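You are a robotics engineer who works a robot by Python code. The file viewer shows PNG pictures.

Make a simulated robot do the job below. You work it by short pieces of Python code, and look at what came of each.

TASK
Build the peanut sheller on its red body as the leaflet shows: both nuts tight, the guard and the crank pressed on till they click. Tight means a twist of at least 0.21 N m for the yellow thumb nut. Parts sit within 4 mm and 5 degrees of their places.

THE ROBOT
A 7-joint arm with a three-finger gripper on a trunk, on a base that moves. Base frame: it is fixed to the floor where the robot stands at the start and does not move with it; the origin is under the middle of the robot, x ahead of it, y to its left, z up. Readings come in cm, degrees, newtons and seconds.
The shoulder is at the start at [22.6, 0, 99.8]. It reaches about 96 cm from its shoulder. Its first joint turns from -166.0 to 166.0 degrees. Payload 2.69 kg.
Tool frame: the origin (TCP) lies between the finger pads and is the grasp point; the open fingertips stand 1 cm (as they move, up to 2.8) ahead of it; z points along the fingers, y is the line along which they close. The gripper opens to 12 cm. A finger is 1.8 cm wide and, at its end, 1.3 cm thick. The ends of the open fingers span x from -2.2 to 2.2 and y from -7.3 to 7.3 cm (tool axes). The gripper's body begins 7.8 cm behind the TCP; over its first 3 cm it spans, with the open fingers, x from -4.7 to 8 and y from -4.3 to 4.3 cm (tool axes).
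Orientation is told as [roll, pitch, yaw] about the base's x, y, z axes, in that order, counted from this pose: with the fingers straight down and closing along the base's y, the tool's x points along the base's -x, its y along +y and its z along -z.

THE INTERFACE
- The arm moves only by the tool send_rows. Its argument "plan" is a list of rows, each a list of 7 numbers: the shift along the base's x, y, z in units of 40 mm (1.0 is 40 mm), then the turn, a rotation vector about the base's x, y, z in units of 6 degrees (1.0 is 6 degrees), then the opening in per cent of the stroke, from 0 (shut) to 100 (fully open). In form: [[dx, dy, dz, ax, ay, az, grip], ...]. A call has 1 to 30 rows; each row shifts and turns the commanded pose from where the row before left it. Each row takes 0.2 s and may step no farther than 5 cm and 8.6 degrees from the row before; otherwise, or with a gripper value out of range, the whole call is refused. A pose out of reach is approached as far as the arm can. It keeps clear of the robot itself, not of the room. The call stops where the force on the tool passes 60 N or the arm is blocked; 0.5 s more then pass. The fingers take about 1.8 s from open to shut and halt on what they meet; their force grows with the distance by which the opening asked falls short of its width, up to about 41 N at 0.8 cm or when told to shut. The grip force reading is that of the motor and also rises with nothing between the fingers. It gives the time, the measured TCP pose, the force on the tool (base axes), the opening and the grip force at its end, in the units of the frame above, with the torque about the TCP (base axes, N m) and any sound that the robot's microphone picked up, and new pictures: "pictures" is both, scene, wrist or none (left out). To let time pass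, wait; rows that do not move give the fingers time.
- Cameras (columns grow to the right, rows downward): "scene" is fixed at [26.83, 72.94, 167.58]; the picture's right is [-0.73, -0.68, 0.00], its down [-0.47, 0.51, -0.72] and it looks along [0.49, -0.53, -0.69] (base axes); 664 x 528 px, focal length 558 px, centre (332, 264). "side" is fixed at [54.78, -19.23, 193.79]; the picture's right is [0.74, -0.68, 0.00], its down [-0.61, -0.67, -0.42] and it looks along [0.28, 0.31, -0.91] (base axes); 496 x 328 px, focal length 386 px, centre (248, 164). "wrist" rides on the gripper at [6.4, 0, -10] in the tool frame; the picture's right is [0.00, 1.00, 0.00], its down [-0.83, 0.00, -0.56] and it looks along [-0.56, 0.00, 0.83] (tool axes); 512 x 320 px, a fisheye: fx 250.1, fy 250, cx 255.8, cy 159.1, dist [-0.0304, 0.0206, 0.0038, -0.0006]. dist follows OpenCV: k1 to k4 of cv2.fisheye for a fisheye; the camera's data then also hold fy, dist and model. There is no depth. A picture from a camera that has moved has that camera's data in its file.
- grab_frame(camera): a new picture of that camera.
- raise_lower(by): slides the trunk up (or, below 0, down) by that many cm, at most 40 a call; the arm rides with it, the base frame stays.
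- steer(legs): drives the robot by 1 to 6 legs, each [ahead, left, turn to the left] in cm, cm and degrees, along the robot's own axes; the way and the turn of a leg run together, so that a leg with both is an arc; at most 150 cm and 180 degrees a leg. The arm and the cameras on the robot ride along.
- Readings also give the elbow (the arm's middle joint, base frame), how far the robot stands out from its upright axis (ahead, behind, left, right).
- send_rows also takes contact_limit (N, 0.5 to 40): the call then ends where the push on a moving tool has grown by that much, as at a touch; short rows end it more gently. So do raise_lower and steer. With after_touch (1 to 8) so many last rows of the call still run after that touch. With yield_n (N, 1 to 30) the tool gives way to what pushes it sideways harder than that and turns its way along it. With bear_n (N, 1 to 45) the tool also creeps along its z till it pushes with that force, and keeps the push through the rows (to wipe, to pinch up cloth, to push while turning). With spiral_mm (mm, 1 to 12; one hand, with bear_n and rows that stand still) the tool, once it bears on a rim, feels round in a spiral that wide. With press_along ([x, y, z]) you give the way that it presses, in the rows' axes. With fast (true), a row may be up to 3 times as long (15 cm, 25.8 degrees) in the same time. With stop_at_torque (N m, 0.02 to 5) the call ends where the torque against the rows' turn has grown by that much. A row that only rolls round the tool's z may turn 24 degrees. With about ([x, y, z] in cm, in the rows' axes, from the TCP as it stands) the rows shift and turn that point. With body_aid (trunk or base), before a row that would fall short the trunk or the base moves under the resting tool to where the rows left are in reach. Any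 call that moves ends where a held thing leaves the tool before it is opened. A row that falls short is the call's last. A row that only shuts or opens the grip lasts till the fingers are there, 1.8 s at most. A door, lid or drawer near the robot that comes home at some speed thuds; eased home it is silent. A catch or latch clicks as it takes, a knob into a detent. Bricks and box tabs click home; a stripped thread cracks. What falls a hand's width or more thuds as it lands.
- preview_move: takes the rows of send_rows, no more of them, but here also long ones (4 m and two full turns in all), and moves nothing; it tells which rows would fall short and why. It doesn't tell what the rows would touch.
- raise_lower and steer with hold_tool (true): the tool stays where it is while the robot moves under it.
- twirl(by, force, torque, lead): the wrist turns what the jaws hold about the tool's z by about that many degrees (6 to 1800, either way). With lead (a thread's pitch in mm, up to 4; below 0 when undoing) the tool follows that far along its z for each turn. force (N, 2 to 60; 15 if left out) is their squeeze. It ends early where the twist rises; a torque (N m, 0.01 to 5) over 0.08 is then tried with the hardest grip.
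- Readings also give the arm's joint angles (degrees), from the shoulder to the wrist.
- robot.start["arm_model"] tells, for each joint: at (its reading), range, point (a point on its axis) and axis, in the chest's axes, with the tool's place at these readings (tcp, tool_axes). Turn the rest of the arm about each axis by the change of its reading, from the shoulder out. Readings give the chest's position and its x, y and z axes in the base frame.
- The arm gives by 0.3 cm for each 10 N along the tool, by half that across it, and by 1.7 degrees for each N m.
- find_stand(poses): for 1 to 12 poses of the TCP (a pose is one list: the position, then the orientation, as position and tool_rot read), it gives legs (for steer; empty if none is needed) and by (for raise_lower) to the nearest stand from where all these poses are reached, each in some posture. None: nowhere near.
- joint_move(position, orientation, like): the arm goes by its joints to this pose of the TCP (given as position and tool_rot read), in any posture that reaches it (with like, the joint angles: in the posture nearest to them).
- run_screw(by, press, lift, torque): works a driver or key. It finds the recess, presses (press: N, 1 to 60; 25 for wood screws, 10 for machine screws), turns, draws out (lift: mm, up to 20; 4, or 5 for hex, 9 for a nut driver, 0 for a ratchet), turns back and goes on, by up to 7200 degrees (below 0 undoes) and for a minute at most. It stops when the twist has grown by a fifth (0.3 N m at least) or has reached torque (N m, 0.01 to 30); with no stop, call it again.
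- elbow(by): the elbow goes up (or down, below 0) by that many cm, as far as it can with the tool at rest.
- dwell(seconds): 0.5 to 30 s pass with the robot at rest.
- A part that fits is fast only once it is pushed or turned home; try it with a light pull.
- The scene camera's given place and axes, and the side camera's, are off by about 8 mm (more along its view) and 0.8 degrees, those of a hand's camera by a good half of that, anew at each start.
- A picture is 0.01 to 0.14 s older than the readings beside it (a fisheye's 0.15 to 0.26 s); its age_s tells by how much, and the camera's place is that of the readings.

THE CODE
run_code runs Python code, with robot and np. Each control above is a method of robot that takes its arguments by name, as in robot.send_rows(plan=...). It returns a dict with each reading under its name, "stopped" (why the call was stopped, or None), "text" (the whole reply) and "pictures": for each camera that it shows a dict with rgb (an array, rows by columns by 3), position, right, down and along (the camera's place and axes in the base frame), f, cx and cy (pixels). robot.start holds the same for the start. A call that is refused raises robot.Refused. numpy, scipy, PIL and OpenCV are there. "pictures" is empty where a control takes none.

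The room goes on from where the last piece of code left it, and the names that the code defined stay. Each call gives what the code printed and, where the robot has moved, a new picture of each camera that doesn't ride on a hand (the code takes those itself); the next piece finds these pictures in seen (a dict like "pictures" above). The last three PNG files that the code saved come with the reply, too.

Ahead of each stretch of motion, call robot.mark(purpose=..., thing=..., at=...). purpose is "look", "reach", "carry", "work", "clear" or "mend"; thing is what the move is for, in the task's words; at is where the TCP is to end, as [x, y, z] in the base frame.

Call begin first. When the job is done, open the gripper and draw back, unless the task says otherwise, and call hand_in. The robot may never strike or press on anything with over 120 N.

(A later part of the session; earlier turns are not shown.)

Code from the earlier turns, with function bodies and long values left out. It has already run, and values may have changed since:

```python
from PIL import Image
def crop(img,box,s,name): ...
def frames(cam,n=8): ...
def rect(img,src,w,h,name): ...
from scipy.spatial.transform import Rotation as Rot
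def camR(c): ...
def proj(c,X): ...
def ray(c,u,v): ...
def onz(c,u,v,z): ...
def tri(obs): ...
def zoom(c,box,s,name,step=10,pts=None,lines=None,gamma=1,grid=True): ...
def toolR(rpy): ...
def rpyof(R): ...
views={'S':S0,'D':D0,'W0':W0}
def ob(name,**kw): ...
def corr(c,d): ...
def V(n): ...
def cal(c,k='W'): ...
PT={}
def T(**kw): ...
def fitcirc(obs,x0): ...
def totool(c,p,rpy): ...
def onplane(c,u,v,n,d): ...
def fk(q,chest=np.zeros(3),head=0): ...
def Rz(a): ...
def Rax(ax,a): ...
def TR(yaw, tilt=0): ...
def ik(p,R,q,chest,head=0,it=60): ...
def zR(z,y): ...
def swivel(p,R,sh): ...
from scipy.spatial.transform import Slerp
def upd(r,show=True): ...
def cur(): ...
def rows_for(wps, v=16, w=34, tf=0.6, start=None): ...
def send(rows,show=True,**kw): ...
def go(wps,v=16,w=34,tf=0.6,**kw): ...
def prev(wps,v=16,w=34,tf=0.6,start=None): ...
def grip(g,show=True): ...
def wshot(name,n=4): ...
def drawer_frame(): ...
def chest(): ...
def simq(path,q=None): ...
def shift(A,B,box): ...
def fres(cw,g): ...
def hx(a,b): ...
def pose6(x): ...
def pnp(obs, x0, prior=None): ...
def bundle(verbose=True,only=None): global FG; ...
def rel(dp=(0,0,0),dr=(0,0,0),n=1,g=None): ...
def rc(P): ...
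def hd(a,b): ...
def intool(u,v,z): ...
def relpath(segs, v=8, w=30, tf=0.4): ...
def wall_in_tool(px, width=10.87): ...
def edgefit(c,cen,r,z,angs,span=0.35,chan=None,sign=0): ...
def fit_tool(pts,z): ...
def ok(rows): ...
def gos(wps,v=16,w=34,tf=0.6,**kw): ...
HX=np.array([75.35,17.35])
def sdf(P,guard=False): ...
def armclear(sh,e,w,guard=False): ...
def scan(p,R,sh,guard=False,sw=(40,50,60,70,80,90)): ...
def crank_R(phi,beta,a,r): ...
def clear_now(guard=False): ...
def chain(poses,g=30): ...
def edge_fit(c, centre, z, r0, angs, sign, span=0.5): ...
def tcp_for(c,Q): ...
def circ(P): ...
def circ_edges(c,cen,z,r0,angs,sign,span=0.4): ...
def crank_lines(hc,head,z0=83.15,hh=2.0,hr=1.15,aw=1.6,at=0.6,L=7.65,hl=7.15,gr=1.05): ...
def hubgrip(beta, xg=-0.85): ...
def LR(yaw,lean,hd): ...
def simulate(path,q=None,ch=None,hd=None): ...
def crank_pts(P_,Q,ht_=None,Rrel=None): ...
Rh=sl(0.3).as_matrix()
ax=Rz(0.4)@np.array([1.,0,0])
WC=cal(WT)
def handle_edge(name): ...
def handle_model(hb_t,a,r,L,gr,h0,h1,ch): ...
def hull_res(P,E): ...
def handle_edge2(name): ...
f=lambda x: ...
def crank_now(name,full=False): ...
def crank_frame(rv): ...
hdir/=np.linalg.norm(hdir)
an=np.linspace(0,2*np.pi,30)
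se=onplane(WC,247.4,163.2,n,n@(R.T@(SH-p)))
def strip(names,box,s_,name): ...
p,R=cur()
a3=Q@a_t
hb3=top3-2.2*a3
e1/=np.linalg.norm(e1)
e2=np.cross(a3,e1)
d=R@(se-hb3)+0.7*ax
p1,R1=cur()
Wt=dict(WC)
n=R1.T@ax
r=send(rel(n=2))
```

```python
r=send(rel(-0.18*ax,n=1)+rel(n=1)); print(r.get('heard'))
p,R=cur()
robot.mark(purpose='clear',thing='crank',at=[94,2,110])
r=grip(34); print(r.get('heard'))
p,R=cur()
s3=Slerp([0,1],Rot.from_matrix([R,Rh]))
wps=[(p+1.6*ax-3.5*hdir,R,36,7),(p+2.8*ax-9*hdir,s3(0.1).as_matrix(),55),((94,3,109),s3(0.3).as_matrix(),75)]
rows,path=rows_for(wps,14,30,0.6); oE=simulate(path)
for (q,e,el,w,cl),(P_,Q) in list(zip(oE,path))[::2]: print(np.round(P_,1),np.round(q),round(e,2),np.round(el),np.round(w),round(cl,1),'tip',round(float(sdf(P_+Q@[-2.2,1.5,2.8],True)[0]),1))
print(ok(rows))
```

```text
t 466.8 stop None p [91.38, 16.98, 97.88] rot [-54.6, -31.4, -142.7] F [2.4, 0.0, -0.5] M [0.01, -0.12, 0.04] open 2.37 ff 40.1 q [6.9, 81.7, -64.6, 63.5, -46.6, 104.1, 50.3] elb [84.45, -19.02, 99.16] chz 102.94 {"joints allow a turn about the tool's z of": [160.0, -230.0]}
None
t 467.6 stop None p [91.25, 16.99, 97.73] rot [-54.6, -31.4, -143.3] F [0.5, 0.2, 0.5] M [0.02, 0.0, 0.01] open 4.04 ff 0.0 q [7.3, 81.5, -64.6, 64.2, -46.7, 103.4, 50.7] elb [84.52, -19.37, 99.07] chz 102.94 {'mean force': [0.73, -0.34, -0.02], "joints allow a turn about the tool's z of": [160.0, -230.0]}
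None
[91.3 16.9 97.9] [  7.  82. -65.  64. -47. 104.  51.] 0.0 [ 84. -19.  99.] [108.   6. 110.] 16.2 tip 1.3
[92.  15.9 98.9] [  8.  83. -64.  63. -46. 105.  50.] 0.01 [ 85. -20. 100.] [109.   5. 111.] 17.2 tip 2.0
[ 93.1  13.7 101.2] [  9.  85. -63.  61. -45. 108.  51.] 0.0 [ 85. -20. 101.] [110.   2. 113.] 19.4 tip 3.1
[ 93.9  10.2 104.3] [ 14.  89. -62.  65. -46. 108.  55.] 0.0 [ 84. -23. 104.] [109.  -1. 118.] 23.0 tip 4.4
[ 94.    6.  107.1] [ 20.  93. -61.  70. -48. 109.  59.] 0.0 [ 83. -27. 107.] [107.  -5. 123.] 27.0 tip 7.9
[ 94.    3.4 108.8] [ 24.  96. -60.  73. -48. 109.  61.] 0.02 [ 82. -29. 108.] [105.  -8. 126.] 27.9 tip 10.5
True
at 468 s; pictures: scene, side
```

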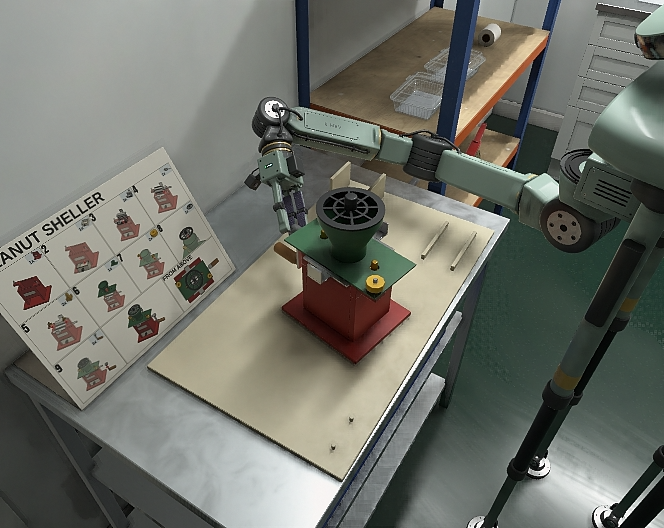

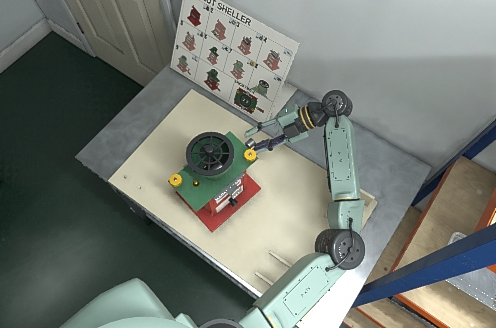

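```python
wps=[(p+1.7*ax-2.8*hdir,R,36,7),((95,14,102.5),s3(0.12).as_matrix(),50),((98,15,110),s3(0.5).as_matrix(),75)]
rows,path=rows_for(wps,14,30,0.6); oE=simulate(path)
post=np.array([89,-33.6]); dmin=99
for (q,e,el,w,cl),(P_,Q) in zip(oE,path):
    dmin=min(dmin,np.linalg.norm(el[:2]-post))
    print(np.round(P_,1),np.round(q),round(e,2),np.round(el),np.round(w),round(cl,1),'tip',round(float(sdf(P_+Q@[-2.2,1.5,2.8],True)[0]),1),'cam',np.round(P_+Q@[9.2,0,-12.3]))
print(dmin,ok(rows))
```

```text
[91.4 16.9 97.9] [  7.  82. -65.  64. -47. 104.  51.] 0.0 [ 84. -19.  99.] [109.   6. 110.] 16.2 tip 1.3 cam [107.  16.  99.]
[91.7 16.5 98.3] [  7.  82. -64.  63. -46. 104.  50.] 0.01 [ 84. -19. 100.] [109.   5. 110.] 16.7 tip 1.7 cam [107.  15. 100.]
[92.3 15.8 99. ] [  7.  83. -64.  61. -46. 106.  50.] 0.0 [ 85. -19. 100.] [109.   5. 111.] 17.4 tip 2.3 cam [108.  15. 100.]
[ 93.2  15.1 100.2] [  7.  84. -63.  59. -46. 108.  49.] 0.0 [ 85. -19. 101.] [110.   4. 112.] 18.3 tip 3.2 cam [108.  14. 101.]
[ 94.2  14.5 101.6] [  8.  88. -64.  59. -48. 107.  52.] 0.0 [ 85. -20. 103.] [110.   3. 115.] 19.4 tip 4.2 cam [109.  13. 104.]
[ 95.1  14.3 103.2] [  9.  91. -64.  59. -50. 106.  54.] 0.0 [ 85. -20. 105.] [109.   3. 118.] 20.5 tip 5.2 cam [110.  12. 107.]
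[ 95.9  14.3 104.7] [  9.  94. -65.  59. -52. 105.  56.] 0.0 [ 84. -20. 107.] [108.   3. 121.] 21.4 tip 6.1 cam [110.  11. 109.]
[ 96.5  14.5 106.3] [  8.  98. -66.  59. -54. 104.  58.] 0.0 [ 84. -20. 109.] [107.   4. 124.] 22.1 tip 7.0 cam [110.  11. 112.]
[ 97.1  14.7 107.8] [  8. 101. -67.  59. -56. 104.  60.] 0.0 [ 84. -20. 111.] [106.   4. 127.] 22.4 tip 8.2 cam [110.  11. 115.]
[ 97.6  14.9 109. ] [  7. 104. -67.  58. -58. 104.  62.] 0.0 [ 83. -19. 113.] [105.   5. 129.] 22.5 tip 9.2 cam [110.  11. 117.]
[ 97.9  15.  109.7] [  7. 106. -68.  58. -59. 104.  63.] 0.0 [ 83. -19. 114.] [104.   5. 130.] 22.5 tip 9.8 cam [110.  11. 118.]
[ 98.  15. 110.] [  7. 106. -68.  58. -60. 104.  63.] 0.0 [ 83. -19. 114.] [104.   6. 131.] 22.5 tip 10.0 cam [110.  11. 118.]
14.258366194562926 True
at 468 s; pictures: scene, side
```

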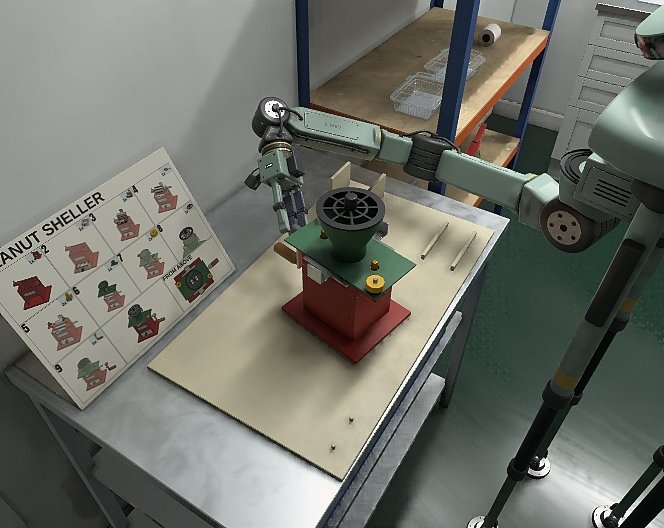

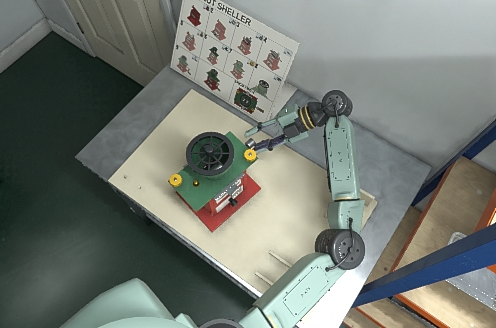

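```python
robot.mark(purpose='clear',thing='crank',at=[98,15,110])
r=send(rows)
upd(robot.dwell(seconds=1.0))
c=wshot('W64',6); Image.fromarray(views['W64']['rgb']).resize((1024,640),Image.BICUBIC).save('a.png')
s=frames('scene',12); d=frames('side',12)
zoom(s,(255,170,430,375),5,'b.png',20,gamma=0.75,grid=False)
zoom(d,(155,115,285,240),7,'c.png',20,gamma=0.8,grid=False)
```

```text
t 470.3 stop None p [97.96, 14.92, 110.01] rot [-24.8, -15.0, -174.8] F [0.8, 0.9, 0.4] M [0.0, 0.01, 0.02] open 8.93 ff 0.1 q [6.3, 106.5, -68.6, 56.8, -59.2, 104.3, 62.6] elb [83.0, -18.62, 114.5] chz 102.94 {"joints allow a turn about the tool's z of": [120.0, -240.0]}
t 471.3 stop None p [97.97, 14.89, 109.97] rot [-24.8, -15.0, -174.8] F [0.7, -0.6, -0.1] M [-0.02, -0.01, 0.02] open 8.93 ff 0.0 q [6.4, 106.5, -68.6, 56.9, -59.2, 104.2, 62.6] elb [83.0, -18.62, 114.5] chz 102.94 {'mean force': [-0.17, 0.13, 0.06]}
at 471 s; pictures: scene, side, a.png, b.png, c.png
```

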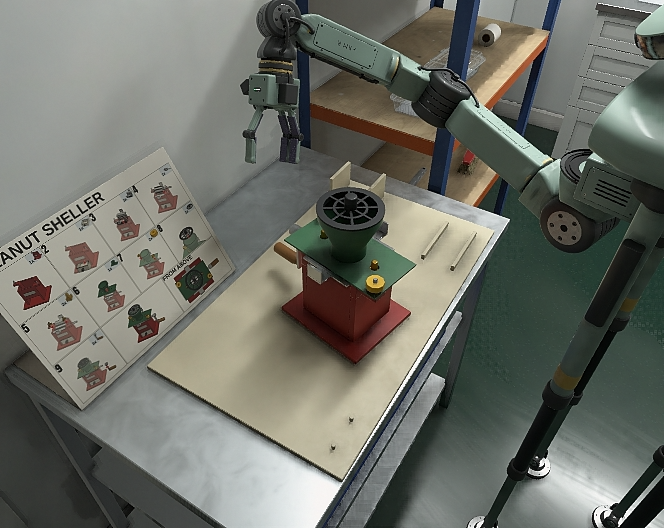

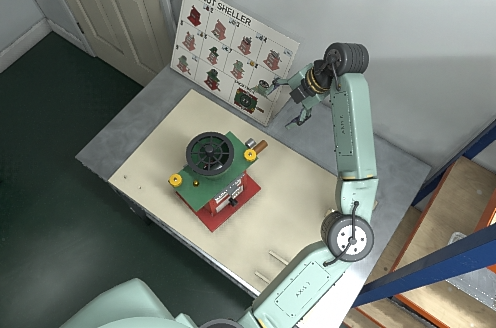

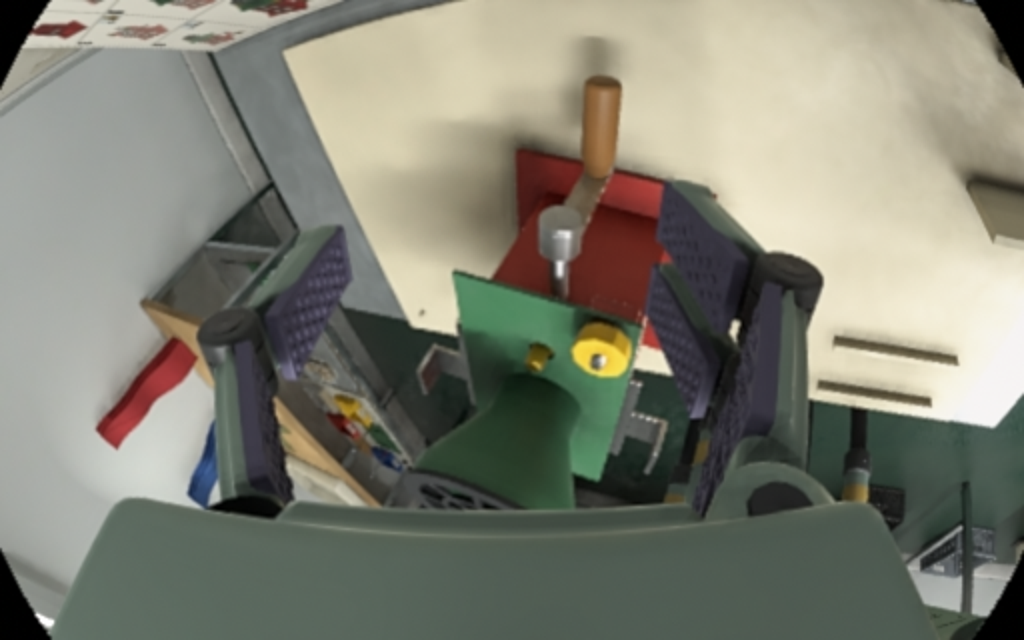

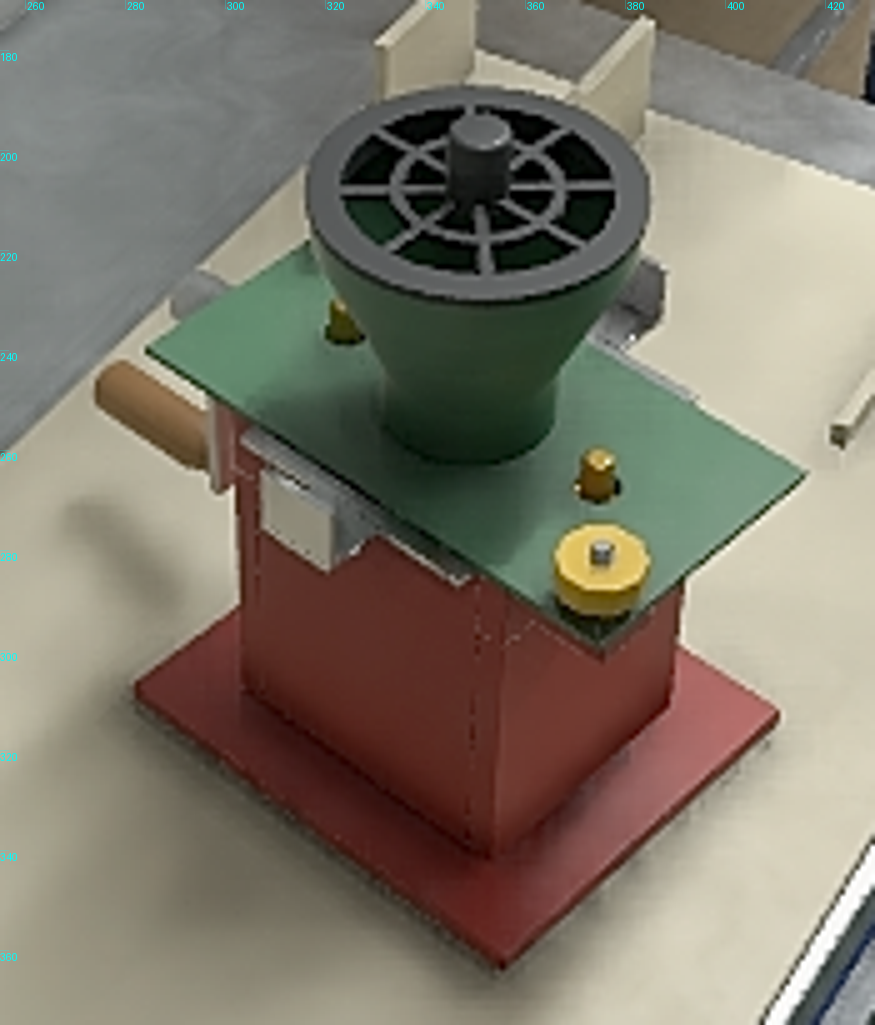

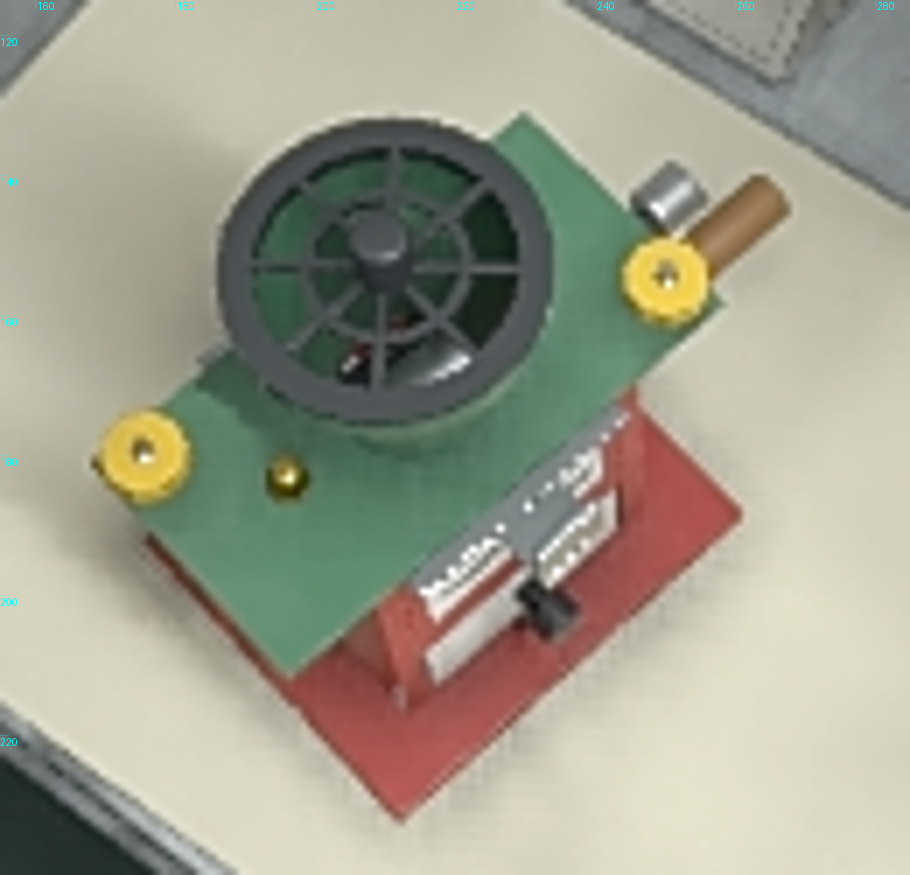

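```python
W=V('W64'); S=dict(V('S')); S['rgb']=s['rgb']; D=dict(V('D')); D['rgb']=d['rgb']
c0_=np.array([87.4,17.47,96.97]); an=np.linspace(0,2*np.pi,25); ring=lambda c,r:[c+r*np.array([0,np.cos(t),np.sin(t)]) for t in an]
Ls=[ring(c0_,1.2),ring(c0_+2.2*ax,1.2),ring(c0_+[0,0,-7.85]+7.15*ax,1.15),ring(c0_+[0,0,-7.85]+0.6*ax,1.15)]
zoom(W,(240,20,350,200),5,'a.png',10,grid=False,lines=Ls,pts=[PT['Bpp'],PT['Bpm'],PT['studF']])
gl=[[(HX[0]+5.85*np.cos(t),HX[1]+5.85*np.sin(t),110.05) for t in an]]
zoom(D,(155,115,285,240),7,'b.png',20,gamma=0.8,grid=False,lines=Ls+gl,pts=[PT['Bmm'],PT['Bpm'],PT['studF'],PT['studN']])
zoom(S,(255,170,430,375),5,'c.png',20,gamma=0.75,grid=False,lines=Ls+gl,pts=[PT['Bmm'],PT['Bmp'],PT['Bpp'],PT['studN']])
```

```text
at 471 s; pictures: a.png, b.png, c.png
```

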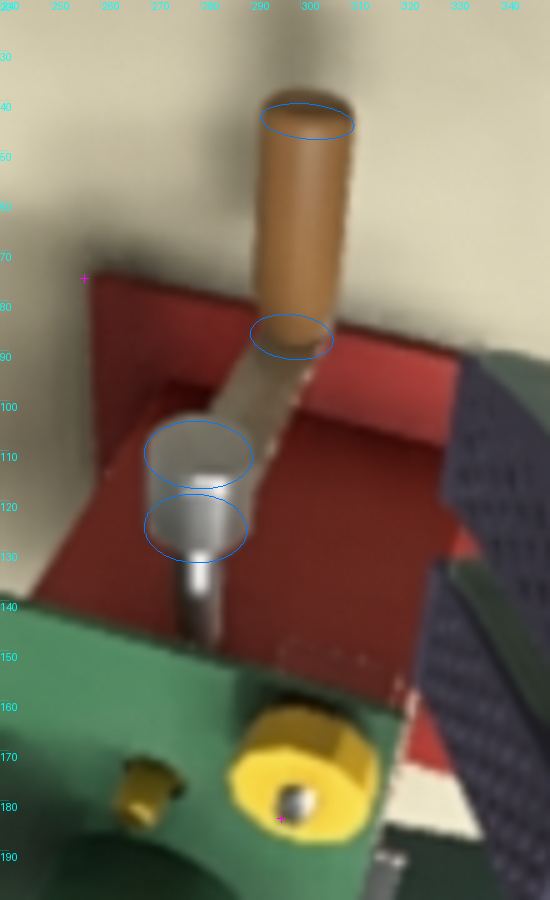

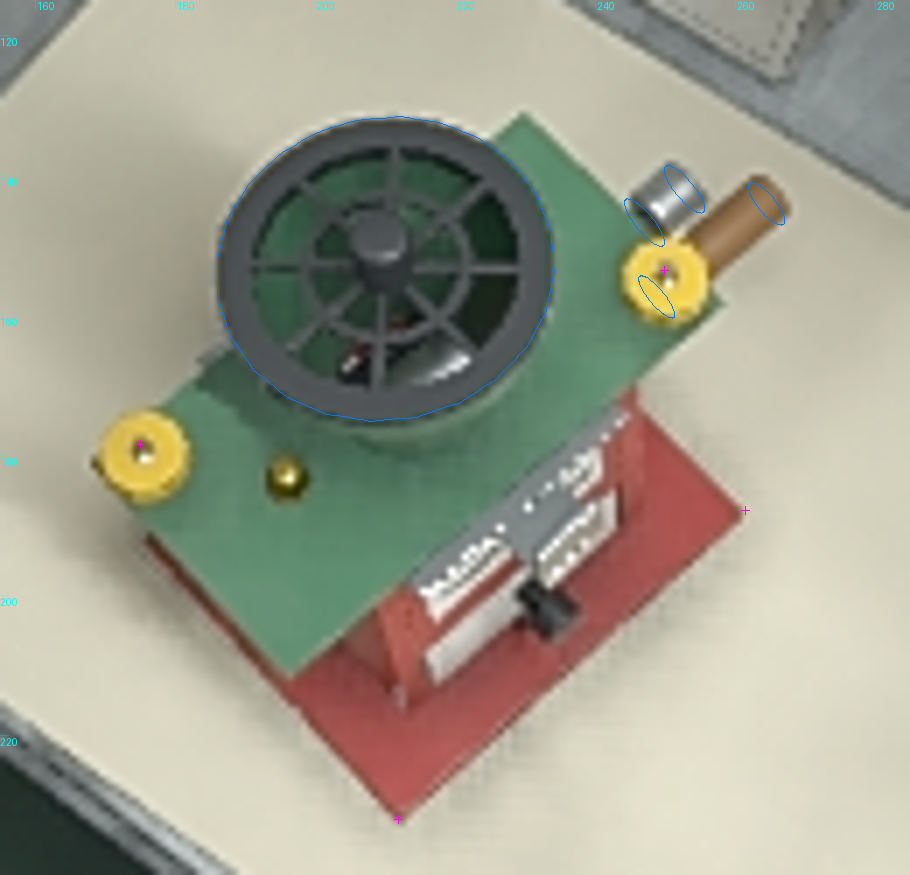

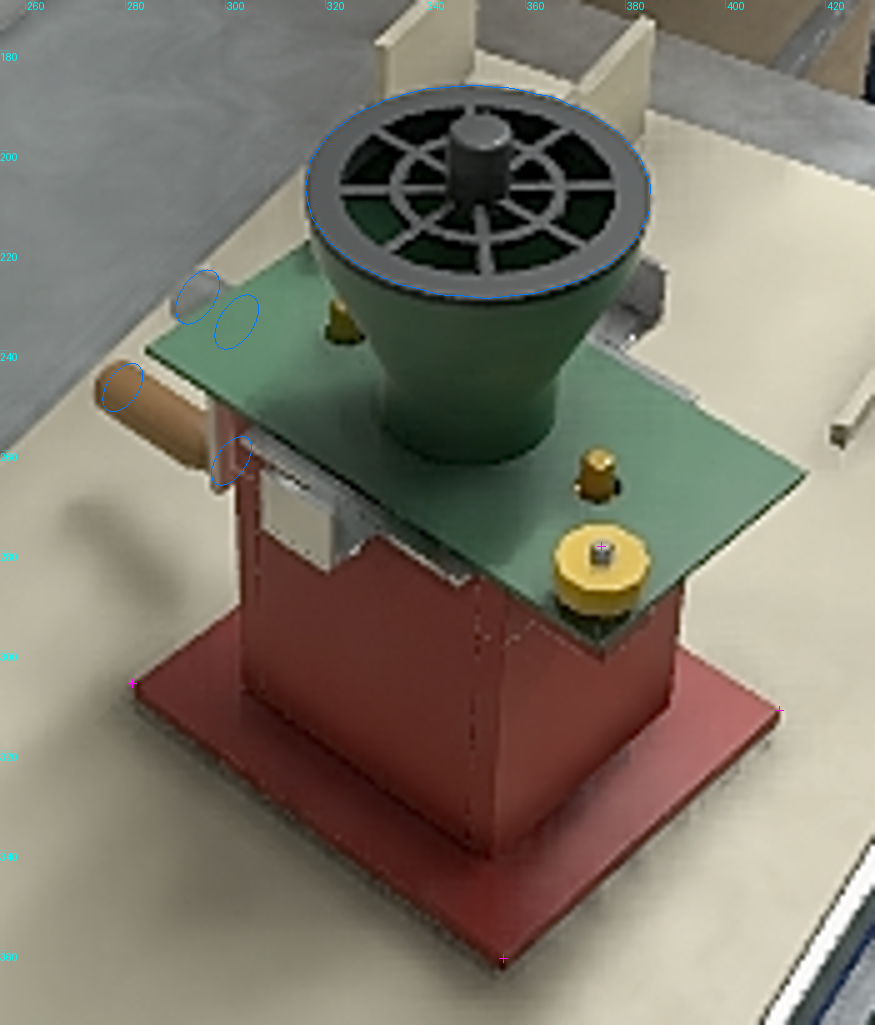

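Request:
hand_in()

```text
Handed in.
```

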